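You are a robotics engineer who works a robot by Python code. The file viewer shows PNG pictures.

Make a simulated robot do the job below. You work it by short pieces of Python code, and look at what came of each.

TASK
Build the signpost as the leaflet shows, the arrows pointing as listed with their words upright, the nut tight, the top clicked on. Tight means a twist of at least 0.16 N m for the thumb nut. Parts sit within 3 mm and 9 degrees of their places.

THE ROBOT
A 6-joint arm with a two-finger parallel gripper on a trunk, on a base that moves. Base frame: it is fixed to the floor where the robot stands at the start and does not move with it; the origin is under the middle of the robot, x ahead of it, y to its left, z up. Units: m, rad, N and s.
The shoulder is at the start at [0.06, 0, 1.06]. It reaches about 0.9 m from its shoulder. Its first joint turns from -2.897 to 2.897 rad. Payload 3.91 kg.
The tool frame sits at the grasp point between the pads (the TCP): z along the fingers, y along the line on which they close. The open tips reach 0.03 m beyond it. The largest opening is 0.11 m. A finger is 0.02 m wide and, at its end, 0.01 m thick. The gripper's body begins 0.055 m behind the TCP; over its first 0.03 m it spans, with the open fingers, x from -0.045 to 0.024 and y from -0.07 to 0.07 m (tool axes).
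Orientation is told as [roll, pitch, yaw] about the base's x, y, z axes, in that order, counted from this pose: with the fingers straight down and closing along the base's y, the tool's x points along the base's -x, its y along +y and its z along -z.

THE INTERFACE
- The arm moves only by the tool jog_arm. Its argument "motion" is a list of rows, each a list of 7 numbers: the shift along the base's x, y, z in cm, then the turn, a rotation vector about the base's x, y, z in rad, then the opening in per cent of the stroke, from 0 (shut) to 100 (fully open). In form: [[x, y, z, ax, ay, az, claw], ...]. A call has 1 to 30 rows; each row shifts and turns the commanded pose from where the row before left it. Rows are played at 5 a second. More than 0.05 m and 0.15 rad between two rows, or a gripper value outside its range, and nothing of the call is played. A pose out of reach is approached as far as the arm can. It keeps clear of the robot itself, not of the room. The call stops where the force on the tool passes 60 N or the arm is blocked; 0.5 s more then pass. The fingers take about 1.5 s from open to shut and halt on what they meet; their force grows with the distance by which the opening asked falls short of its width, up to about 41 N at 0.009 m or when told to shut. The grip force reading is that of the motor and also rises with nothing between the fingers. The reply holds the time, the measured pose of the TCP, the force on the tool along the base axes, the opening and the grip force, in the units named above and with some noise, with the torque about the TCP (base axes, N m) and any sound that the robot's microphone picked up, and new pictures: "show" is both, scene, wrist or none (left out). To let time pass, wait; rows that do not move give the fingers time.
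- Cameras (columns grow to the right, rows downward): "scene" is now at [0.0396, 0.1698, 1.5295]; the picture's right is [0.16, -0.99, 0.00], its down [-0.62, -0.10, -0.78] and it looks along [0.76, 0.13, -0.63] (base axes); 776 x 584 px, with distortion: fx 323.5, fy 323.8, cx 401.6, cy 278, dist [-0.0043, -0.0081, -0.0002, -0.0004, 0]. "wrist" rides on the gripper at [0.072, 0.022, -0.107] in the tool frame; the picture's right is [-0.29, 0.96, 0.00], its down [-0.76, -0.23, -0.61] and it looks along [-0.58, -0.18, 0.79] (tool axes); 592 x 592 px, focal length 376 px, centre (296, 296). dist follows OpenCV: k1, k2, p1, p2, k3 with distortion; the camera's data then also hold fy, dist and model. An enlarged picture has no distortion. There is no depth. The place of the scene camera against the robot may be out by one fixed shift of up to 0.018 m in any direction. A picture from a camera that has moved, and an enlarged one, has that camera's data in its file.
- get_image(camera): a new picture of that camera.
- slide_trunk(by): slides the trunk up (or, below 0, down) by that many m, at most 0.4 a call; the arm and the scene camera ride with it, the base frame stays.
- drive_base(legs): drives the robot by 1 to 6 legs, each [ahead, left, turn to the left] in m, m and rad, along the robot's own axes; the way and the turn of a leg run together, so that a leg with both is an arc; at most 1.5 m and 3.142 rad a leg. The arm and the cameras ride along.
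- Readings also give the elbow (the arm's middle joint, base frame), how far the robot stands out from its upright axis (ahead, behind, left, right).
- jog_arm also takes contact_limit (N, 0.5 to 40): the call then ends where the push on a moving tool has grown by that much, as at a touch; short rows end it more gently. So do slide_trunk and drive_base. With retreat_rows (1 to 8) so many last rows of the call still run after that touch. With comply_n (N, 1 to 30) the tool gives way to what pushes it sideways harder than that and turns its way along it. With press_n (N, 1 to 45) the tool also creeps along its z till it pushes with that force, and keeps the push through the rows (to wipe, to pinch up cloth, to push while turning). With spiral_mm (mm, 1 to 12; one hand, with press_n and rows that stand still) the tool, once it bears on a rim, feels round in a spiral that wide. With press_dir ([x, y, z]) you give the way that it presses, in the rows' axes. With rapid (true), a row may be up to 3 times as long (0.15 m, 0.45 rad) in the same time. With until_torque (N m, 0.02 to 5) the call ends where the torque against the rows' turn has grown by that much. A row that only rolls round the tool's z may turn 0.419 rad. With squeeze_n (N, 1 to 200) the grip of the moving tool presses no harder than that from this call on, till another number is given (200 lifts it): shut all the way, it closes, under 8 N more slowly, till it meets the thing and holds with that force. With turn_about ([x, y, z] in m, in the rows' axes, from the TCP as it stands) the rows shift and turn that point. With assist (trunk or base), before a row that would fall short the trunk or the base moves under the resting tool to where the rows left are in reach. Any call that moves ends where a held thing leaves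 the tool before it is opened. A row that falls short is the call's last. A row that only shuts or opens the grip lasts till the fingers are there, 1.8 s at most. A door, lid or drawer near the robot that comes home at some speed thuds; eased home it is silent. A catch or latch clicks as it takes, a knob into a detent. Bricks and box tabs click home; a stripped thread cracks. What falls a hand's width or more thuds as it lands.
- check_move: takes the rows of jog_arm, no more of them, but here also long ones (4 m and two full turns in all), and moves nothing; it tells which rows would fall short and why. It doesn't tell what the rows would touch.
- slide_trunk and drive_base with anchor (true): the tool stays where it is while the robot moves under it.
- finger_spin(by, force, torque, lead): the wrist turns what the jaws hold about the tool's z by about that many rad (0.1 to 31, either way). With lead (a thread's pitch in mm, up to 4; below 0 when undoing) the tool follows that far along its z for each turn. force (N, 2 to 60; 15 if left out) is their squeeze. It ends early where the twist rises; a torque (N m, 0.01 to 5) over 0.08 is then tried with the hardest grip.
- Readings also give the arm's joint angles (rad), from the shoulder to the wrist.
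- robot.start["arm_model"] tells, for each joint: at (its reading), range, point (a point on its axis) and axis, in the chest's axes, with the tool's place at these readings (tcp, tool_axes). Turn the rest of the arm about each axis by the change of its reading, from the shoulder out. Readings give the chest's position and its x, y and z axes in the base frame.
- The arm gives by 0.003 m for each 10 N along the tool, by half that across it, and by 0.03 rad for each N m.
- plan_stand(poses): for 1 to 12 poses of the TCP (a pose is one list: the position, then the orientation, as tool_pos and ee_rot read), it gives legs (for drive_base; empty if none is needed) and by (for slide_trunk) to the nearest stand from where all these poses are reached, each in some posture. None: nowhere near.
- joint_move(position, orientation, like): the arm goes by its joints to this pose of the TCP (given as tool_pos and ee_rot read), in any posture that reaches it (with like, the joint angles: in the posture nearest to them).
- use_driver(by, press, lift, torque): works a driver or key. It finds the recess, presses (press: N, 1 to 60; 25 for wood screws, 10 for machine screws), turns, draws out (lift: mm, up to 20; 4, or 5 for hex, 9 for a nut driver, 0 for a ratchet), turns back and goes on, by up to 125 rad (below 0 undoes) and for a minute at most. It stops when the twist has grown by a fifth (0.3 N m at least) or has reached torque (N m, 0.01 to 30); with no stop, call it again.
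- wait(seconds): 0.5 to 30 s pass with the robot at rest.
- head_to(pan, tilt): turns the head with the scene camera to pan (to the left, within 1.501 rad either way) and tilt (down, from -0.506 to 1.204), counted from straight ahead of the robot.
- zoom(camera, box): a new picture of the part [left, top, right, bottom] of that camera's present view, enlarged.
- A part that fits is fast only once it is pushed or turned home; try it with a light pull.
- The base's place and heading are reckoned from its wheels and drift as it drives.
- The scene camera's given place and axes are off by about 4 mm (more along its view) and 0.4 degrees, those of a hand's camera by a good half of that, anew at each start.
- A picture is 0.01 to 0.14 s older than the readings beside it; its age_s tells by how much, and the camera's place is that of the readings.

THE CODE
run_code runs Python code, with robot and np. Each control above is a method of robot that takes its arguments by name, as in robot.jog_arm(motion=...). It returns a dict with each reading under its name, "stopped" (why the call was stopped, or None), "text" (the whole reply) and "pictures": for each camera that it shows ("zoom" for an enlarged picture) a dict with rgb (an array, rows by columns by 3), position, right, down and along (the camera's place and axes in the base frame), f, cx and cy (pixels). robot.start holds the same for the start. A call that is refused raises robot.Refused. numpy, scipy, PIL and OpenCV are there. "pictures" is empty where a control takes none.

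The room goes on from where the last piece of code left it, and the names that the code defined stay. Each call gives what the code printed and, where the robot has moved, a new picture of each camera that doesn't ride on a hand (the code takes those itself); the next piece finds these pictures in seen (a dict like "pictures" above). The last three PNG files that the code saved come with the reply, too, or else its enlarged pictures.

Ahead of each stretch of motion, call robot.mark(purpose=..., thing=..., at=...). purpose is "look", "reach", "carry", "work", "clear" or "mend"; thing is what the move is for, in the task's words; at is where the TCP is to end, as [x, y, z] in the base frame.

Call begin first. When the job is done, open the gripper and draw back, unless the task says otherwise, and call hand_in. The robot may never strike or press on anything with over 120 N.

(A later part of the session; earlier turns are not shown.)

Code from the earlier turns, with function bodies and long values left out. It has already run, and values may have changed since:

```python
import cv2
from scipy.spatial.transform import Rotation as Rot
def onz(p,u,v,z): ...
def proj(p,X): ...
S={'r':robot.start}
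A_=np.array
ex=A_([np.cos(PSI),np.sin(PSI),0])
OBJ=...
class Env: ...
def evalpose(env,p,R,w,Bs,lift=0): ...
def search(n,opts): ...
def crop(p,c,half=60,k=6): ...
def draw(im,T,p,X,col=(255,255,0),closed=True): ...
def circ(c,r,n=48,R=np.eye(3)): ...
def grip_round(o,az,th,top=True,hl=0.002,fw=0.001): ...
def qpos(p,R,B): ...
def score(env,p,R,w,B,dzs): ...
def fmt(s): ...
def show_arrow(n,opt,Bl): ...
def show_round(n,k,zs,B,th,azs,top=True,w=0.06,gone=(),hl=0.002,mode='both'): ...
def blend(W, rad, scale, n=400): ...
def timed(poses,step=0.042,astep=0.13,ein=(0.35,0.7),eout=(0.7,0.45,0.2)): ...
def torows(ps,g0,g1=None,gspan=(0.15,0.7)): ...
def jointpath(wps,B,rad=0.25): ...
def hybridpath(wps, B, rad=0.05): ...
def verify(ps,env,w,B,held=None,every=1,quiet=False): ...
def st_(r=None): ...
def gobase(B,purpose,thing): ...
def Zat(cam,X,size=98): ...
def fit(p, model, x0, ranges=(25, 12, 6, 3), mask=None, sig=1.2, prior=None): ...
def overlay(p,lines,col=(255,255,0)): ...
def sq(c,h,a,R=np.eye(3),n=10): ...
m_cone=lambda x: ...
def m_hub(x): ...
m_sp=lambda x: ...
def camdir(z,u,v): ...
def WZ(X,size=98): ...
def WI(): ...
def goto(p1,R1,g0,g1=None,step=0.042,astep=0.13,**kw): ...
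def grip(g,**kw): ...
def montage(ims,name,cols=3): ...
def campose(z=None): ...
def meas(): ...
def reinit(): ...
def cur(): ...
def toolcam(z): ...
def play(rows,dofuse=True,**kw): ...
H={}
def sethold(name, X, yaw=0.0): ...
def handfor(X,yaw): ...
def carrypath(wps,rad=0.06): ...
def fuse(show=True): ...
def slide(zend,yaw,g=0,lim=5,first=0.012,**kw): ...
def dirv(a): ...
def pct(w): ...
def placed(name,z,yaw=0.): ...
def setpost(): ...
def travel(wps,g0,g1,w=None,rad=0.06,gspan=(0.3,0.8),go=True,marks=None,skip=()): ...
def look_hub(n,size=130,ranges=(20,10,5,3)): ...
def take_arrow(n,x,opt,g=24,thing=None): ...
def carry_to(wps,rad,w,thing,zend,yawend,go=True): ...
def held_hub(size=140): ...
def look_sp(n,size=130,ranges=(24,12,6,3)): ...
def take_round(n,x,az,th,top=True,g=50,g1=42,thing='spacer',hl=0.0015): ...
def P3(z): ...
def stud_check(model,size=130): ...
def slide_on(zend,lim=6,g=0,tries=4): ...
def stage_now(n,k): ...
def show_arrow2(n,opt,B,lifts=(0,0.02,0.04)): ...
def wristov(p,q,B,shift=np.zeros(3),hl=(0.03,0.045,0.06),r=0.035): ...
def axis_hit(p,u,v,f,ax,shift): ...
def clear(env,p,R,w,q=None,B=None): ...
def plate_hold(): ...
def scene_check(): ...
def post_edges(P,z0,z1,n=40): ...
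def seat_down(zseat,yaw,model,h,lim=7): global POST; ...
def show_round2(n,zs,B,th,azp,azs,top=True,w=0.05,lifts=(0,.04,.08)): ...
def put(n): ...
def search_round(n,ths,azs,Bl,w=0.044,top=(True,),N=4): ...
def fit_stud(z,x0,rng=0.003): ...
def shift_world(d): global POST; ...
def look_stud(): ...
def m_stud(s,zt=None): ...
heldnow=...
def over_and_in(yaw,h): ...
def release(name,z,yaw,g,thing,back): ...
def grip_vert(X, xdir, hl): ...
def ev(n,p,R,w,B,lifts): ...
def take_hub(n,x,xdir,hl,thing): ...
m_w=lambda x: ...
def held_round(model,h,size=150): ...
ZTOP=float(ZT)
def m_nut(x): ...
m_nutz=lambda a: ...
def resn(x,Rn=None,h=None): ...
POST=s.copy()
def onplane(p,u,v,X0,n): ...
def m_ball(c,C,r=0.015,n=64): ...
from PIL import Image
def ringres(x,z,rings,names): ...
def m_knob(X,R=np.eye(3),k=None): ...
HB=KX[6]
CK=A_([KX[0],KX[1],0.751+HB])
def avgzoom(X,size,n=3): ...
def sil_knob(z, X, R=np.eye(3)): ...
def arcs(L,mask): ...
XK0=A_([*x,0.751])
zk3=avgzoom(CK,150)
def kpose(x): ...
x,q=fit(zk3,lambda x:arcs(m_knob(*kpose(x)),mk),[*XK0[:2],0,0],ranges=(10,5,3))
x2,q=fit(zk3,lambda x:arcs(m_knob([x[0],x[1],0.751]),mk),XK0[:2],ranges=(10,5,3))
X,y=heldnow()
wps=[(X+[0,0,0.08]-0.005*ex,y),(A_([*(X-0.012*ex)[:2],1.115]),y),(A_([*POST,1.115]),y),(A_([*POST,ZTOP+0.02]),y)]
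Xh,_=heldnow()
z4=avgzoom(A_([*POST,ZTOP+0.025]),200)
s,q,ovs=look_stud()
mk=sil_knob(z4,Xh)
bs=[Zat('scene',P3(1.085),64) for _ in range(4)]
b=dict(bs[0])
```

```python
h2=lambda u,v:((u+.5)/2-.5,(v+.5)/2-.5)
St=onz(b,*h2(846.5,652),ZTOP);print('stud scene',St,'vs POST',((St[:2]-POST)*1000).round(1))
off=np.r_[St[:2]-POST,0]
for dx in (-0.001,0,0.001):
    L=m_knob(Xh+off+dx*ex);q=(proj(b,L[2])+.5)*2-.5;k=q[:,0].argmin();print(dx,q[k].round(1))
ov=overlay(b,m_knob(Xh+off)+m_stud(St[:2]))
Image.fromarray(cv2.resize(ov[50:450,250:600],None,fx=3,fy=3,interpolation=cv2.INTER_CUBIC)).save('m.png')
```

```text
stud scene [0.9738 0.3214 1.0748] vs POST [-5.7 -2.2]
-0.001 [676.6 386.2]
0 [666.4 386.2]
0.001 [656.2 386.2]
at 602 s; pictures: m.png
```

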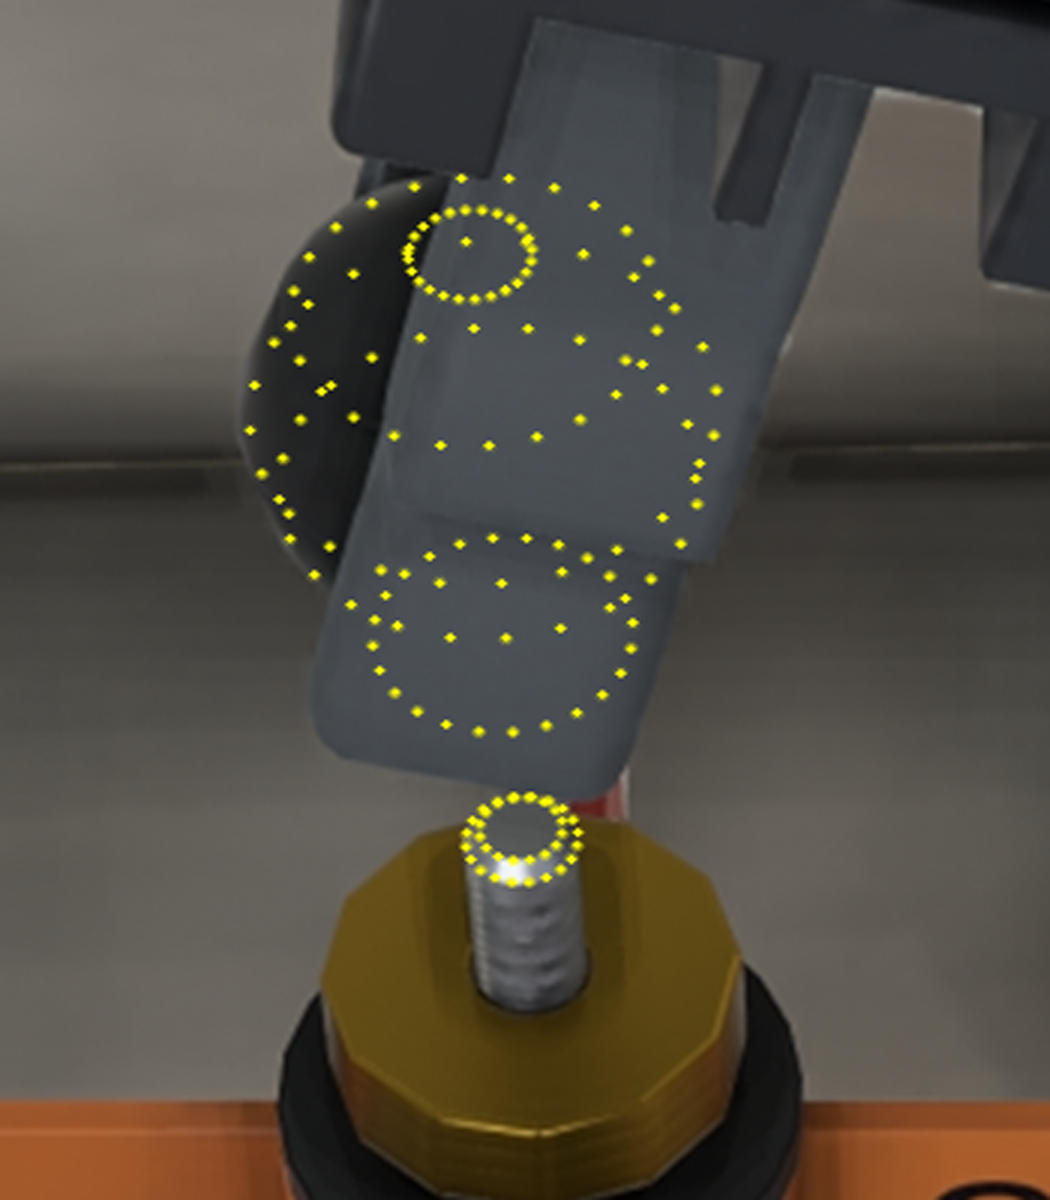

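```python
TG=A_([0.9786,0.3233]);Xh,y=heldnow()
p1,R1=handfor([*TG,ZTOP+0.003],y)
robot.mark(purpose='carry',thing='top (ball knob)',at=handfor([*TG,ZTOP-0.012],y)[0].tolist())
r=goto(p1,cur()[1],0,step=0.009)
r=play([[0,0,-0.15,0,0,0,0]]*13,contact_limit=4.0);st_();Xh,_=heldnow();print(Xh,'depth mm',(ZTOP-Xh[2])*1000)
print([ (k,v) for k,v in r.items() if 'sound' in k or 'hear' in k]);print(r['text'][:300])
z5=avgzoom(Xh+[0,0,0.008],170,1);b=Zat('scene',P3(1.075),64)
montage([overlay(z5,arcs(m_knob(Xh),sil_knob(z5,Xh))),b['rgb']],'m.png')
```

```text
reading-tracked mm [ 0.  -0.2  0. ] mrad [0.5 0.2 0.9]
STOPPED stopped in row 11: the force on the tool changed by as much as was asked; the commanded pose now lies on the row's line, as far along as the tool got
t 605.6 p [0.972, 0.3224, 1.1053] e [-0.002, -0.258, 0.14] F [-2.2, -3.0, -0.8] M [0.14, 0.1, -0.01] w 0.0288 41.1 stop stopped in row 11: the force on the tool changed by as much as was asked; the commanded pose now lies on the row's line, as far along as the tool got
[0.9785 0.3226 1.0657] depth mm 9.057867188946744
[('heard', 'snap')]
clock: 605.6
tool_pos: [0.972, 0.3224, 1.1053]
ee_rot: [-0.002, -0.258, 0.14]
ft_force: [-2.2, -3.0, -0.8]
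moment: [0.14, 0.1, -0.01]
grip_width: 0.0288
finger_force: 41.1
joint angles: [-0.368, 0.323, 0.0, 1.621, 0.267, 1.114, -1.304]
elbow: [0.7708, 0.5798, 1.4503]
joints allow a turn about the to
at 606 s; pictures: scene, m.png
```

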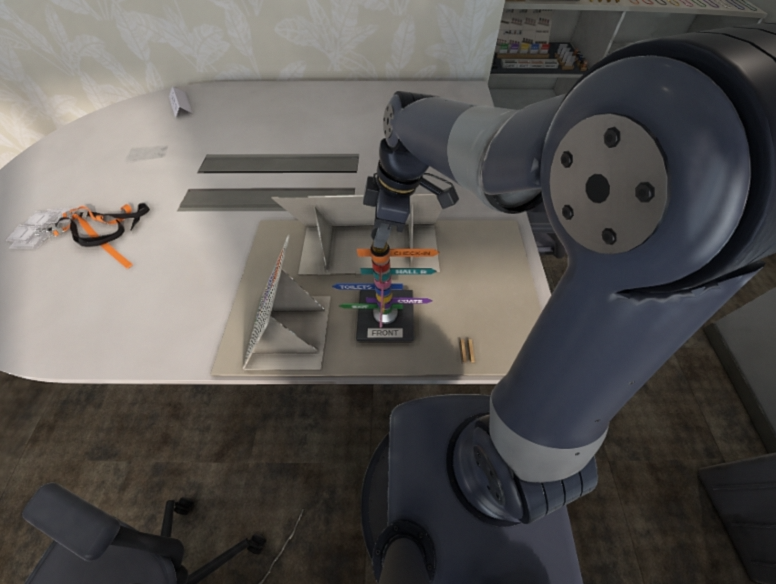

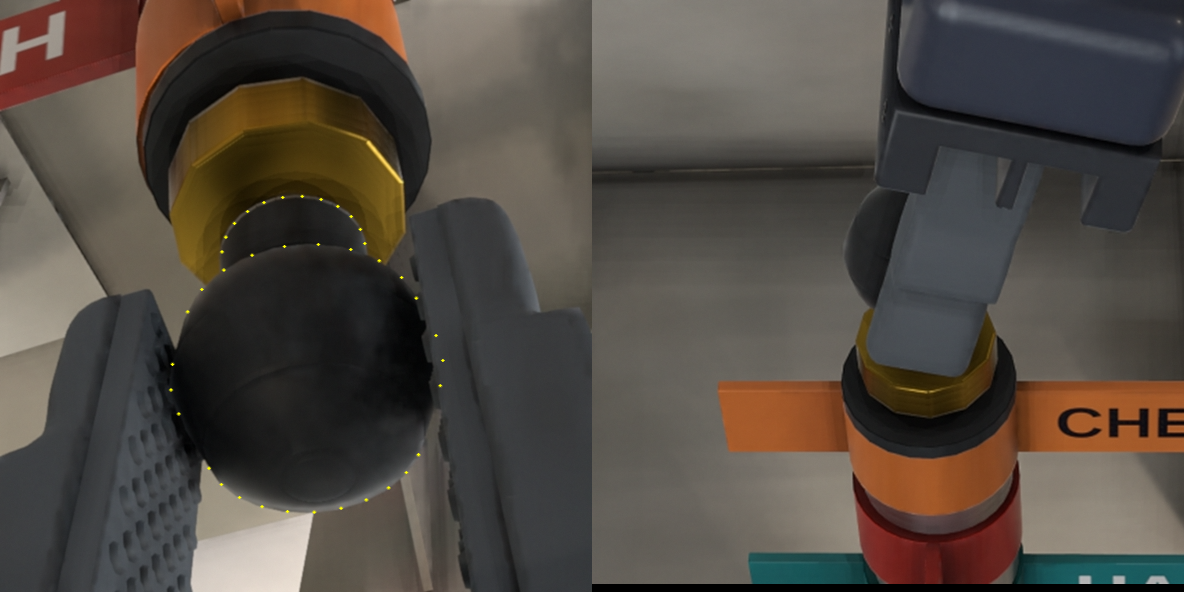

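```python
p,R=cur()
robot.mark(purpose='work',thing='top (ball knob)',at=(p+[0,0,-0.001]).tolist())
r=play([[-0.03,-0.04,-0.1,0,0,0,0]]+[[0,0,-0.1,0,0,0,0]]*2+[[0,0,0,0,0,0,0]]*2,contact_limit=12.0);st_()
print(r.get('heard'),r.get('mean force'));print(meas()[0],heldnow()[0])
```

```text
reading-tracked mm [0.2 0.4 3. ] mrad [ 0.2 -0.6  0.1]
t 606.7 p [0.9719, 0.3224, 1.1053] e [-0.002, -0.258, 0.14] F [-1.7, 1.4, 4.5] M [0.15, 0.08, 0.02] w 0.0288 41.0 stop None
None [-1.82, 0.95, 4.12]
[0.9727 0.3218 1.1055] [0.9783 0.3224 1.0642]
at 607 s; pictures: scene
```

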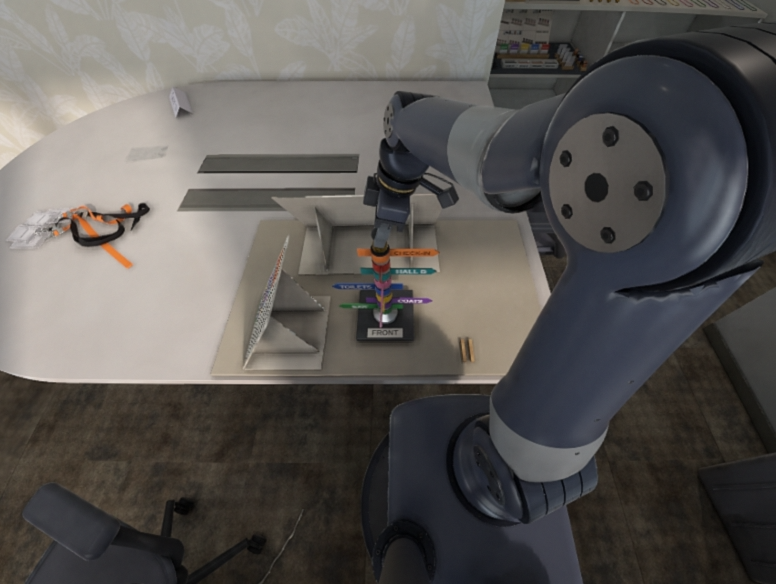

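```python
r=play([[0,0,-0.15,0,0,0,0]]*2+[[0,0,0,0,0,0,0]]*2,dofuse=False,contact_limit=12.0);st_()
print(r.get('heard'),r.get('mean force'));print(meas()[0])
f1=r.get('mean force',r['ft_force'])[2]
print('press',f1)
```

```text
t 607.7 p [0.9719, 0.3224, 1.1052] e [-0.002, -0.26, 0.142] F [-2.2, 1.2, 10.3] M [0.12, 0.1, 0.0] w 0.0288 41.5 stop None
None [-1.72, 1.0, 10.94]
[0.9724 0.322  1.1051]
press 10.94
at 608 s; pictures: scene
```

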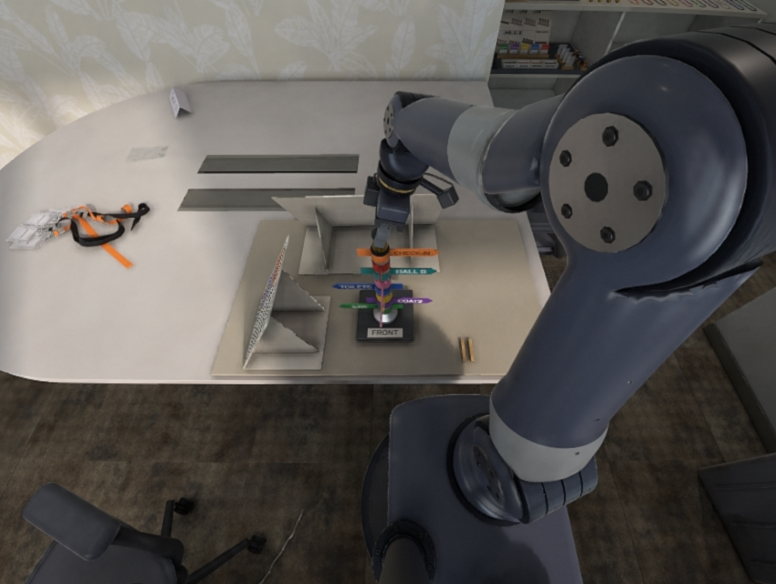

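```python
robot.mark(purpose='work',thing='top (ball knob)',at=[0.972,0.3224,1.1055])
r=play([[0,0,0.3,0,0,0,0],[0,0,0.25,0,0,0,0],[0,0,0.12,0,0,0,0]]+[[0,0,0,0,0,0,0]]*3,dofuse=False);st_()
print(r.get('heard'),r.get('mean force'));print(meas()[0])
```

```text
t 609.0 p [0.972, 0.3224, 1.1053] e [-0.004, -0.258, 0.14] F [-1.8, -1.7, -3.3] M [0.01, 0.05, -0.03] w 0.0288 41.0 stop None
None [-1.8, -2.06, -3.39]
[0.9725 0.3221 1.1052]
at 609 s; pictures: scene
```

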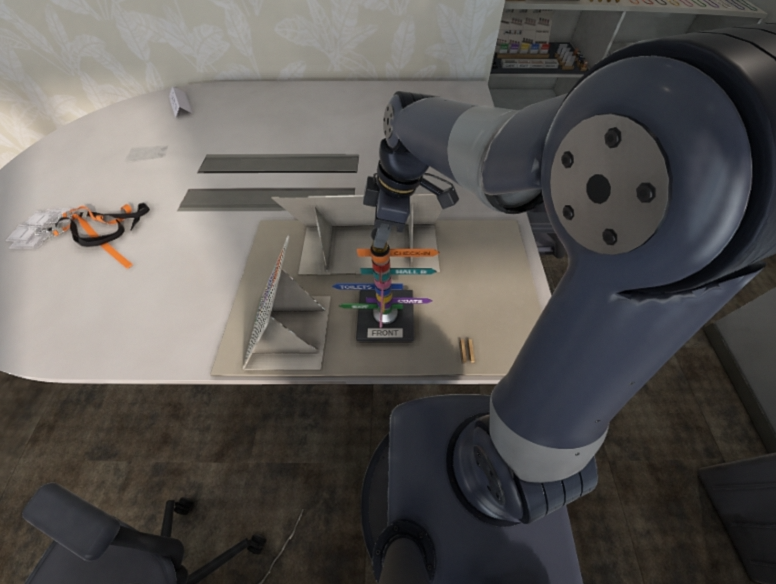

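```python
reinit();p,R=cur()
OBJ['knob'][1:]=[POST[0],POST[1],1.0655,0];H.clear()
end=p-R[:,2]*0.09-0.06*ex+A_([0,0,0.01])
robot.mark(purpose='clear',thing='top (ball knob)',at=end.tolist())
r=grip(48);st_();reinit();p,R=cur()
r=travel([(p-R[:,2]*0.065,R),(end,R)],48,55,w=0.053,rad=0.04)
S['scene']=robot.get_image(camera='scene')['pictures']['scene']
a=Zat('scene',P3(0.93),150);b=Zat('scene',P3(1.07),64)
w1=WI();w2=WZ(P3(1.065),150)
Image.fromarray(cv2.resize(a['rgb'],None,fx=1.8,fy=1.8,interpolation=cv2.INTER_CUBIC)).save('a.png')
montage([b['rgb'],w1['rgb'],w2['rgb']],'m.png')
```

```text
t 610.6 p [0.9707, 0.3226, 1.1052] e [-0.004, -0.258, 0.14] F [0.5, -0.8, 0.2] M [-0.05, 0.0, 0.02] w 0.053 0.0 stop None
margin 0.57 q5min 1.11 dq 0.10 {'body': (0.056, 'knob', 0.0), 'cam': (0.06, '-', 0.0), 'fing': (0.012, 'knob', 0.14), 'arm': (0.06, '-', 0.0)}
6 every row is in reach
  reading-tracked mm [0.5 1.1 0.1] mrad [-1.6 -5.  -1.3]
t 612.5 p [0.8906, 0.3118, 1.202] e [-0.007, -0.263, 0.14] F [-0.1, 0.1, -0.8] M [-0.01, -0.01, -0.01] w 0.0609 0.0 stop None
at 613 s; pictures: scene, a.png, m.png
```

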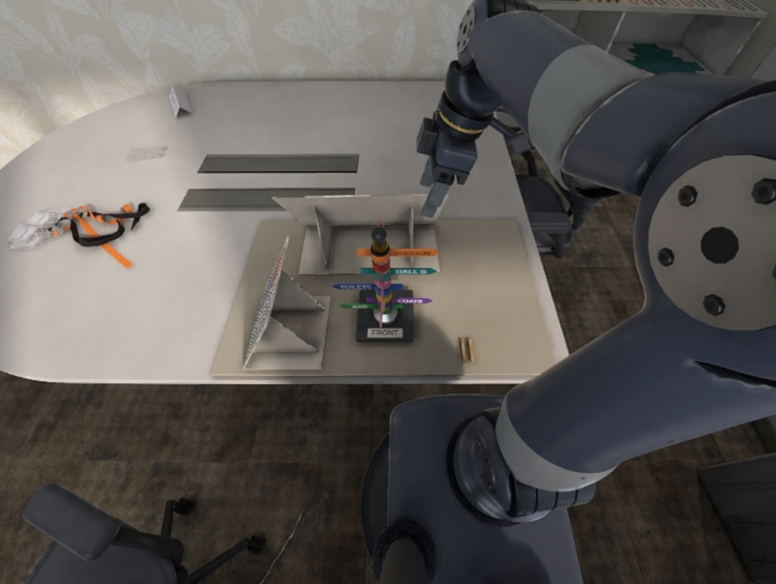

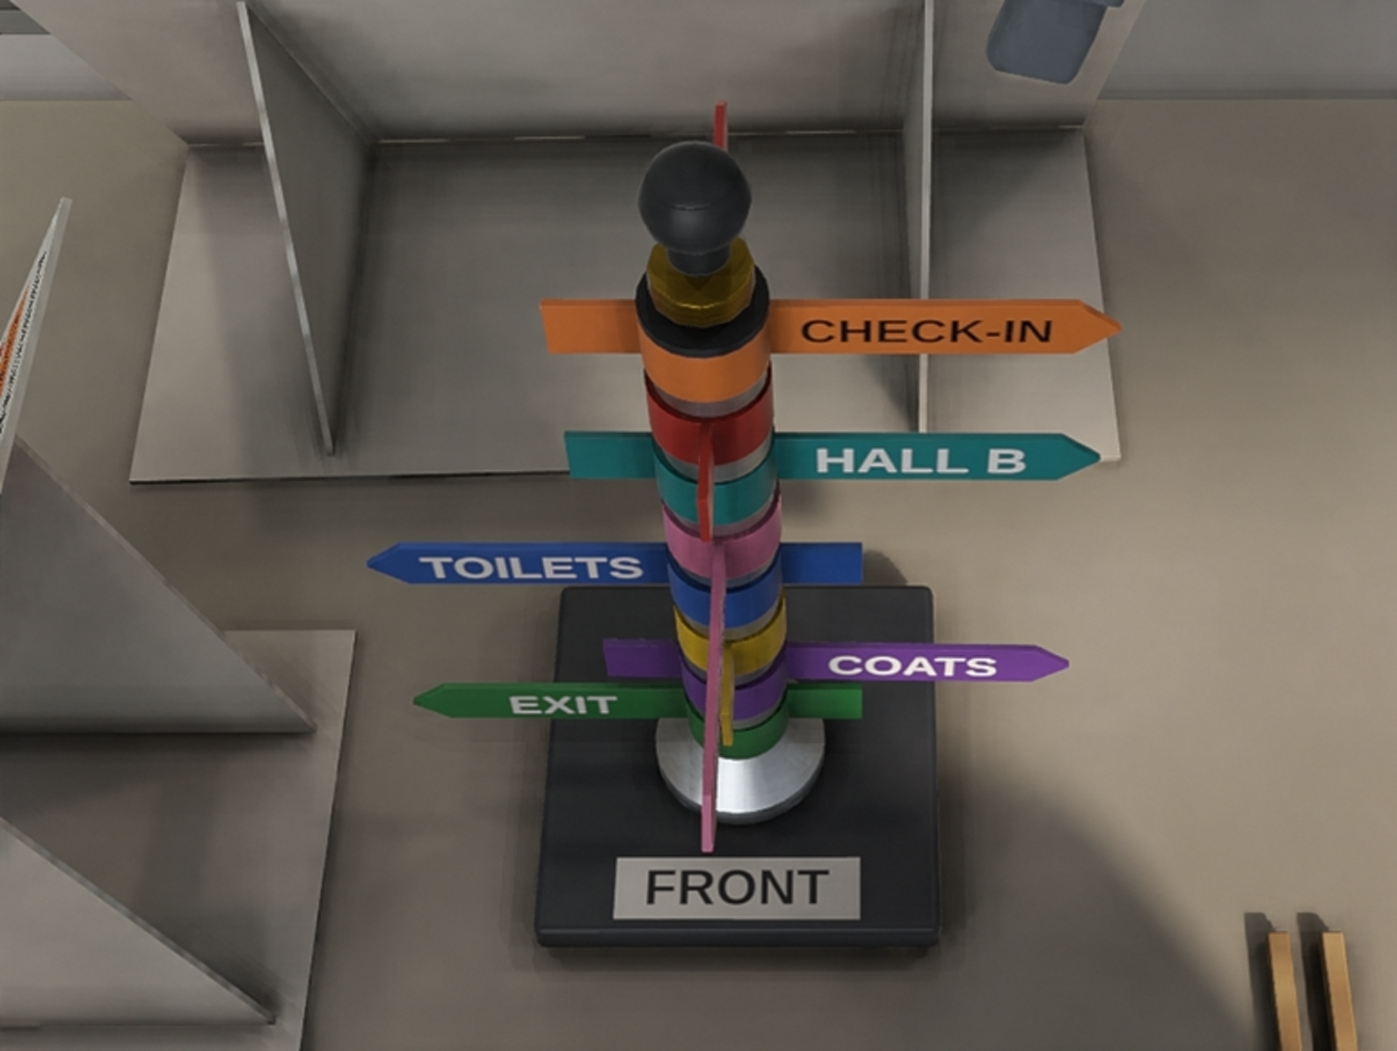

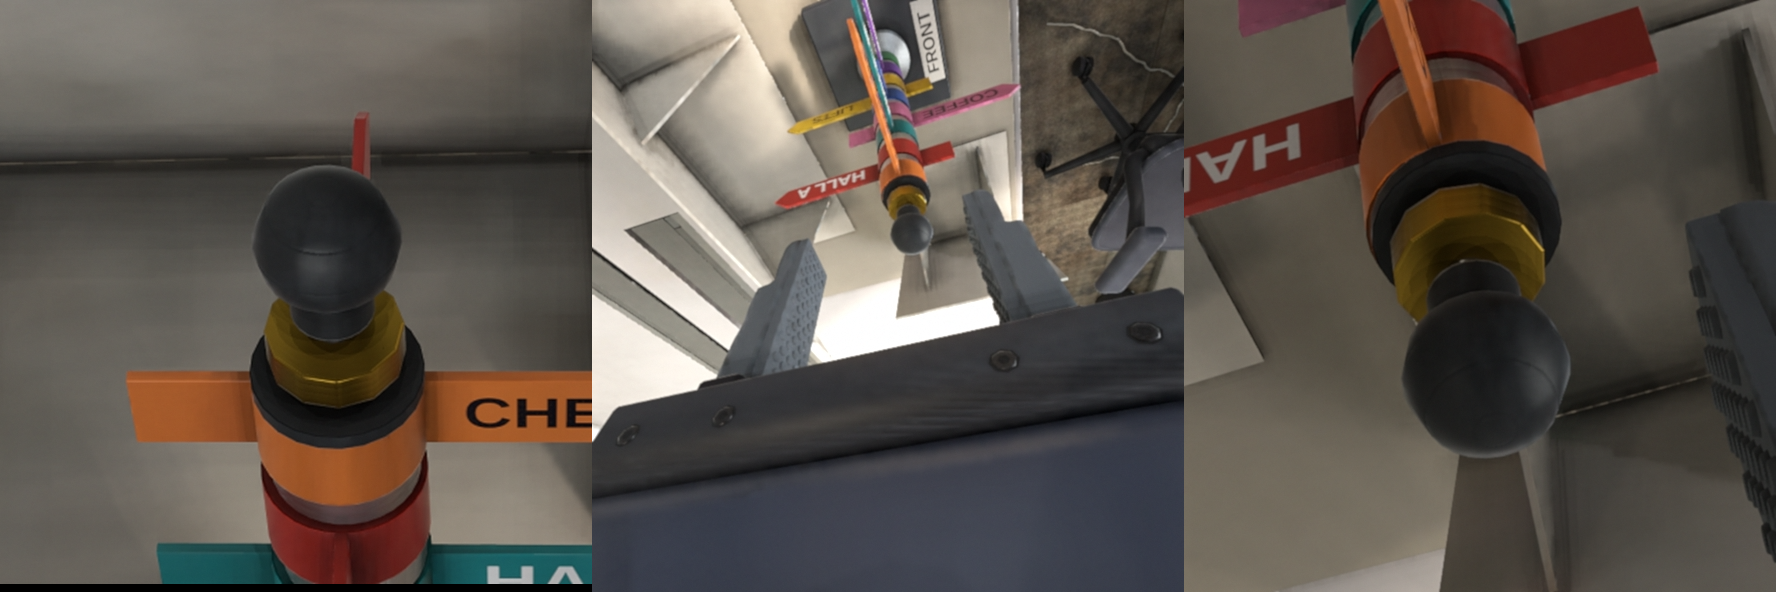

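Request:
hand_in()

```text
Handed in.
```

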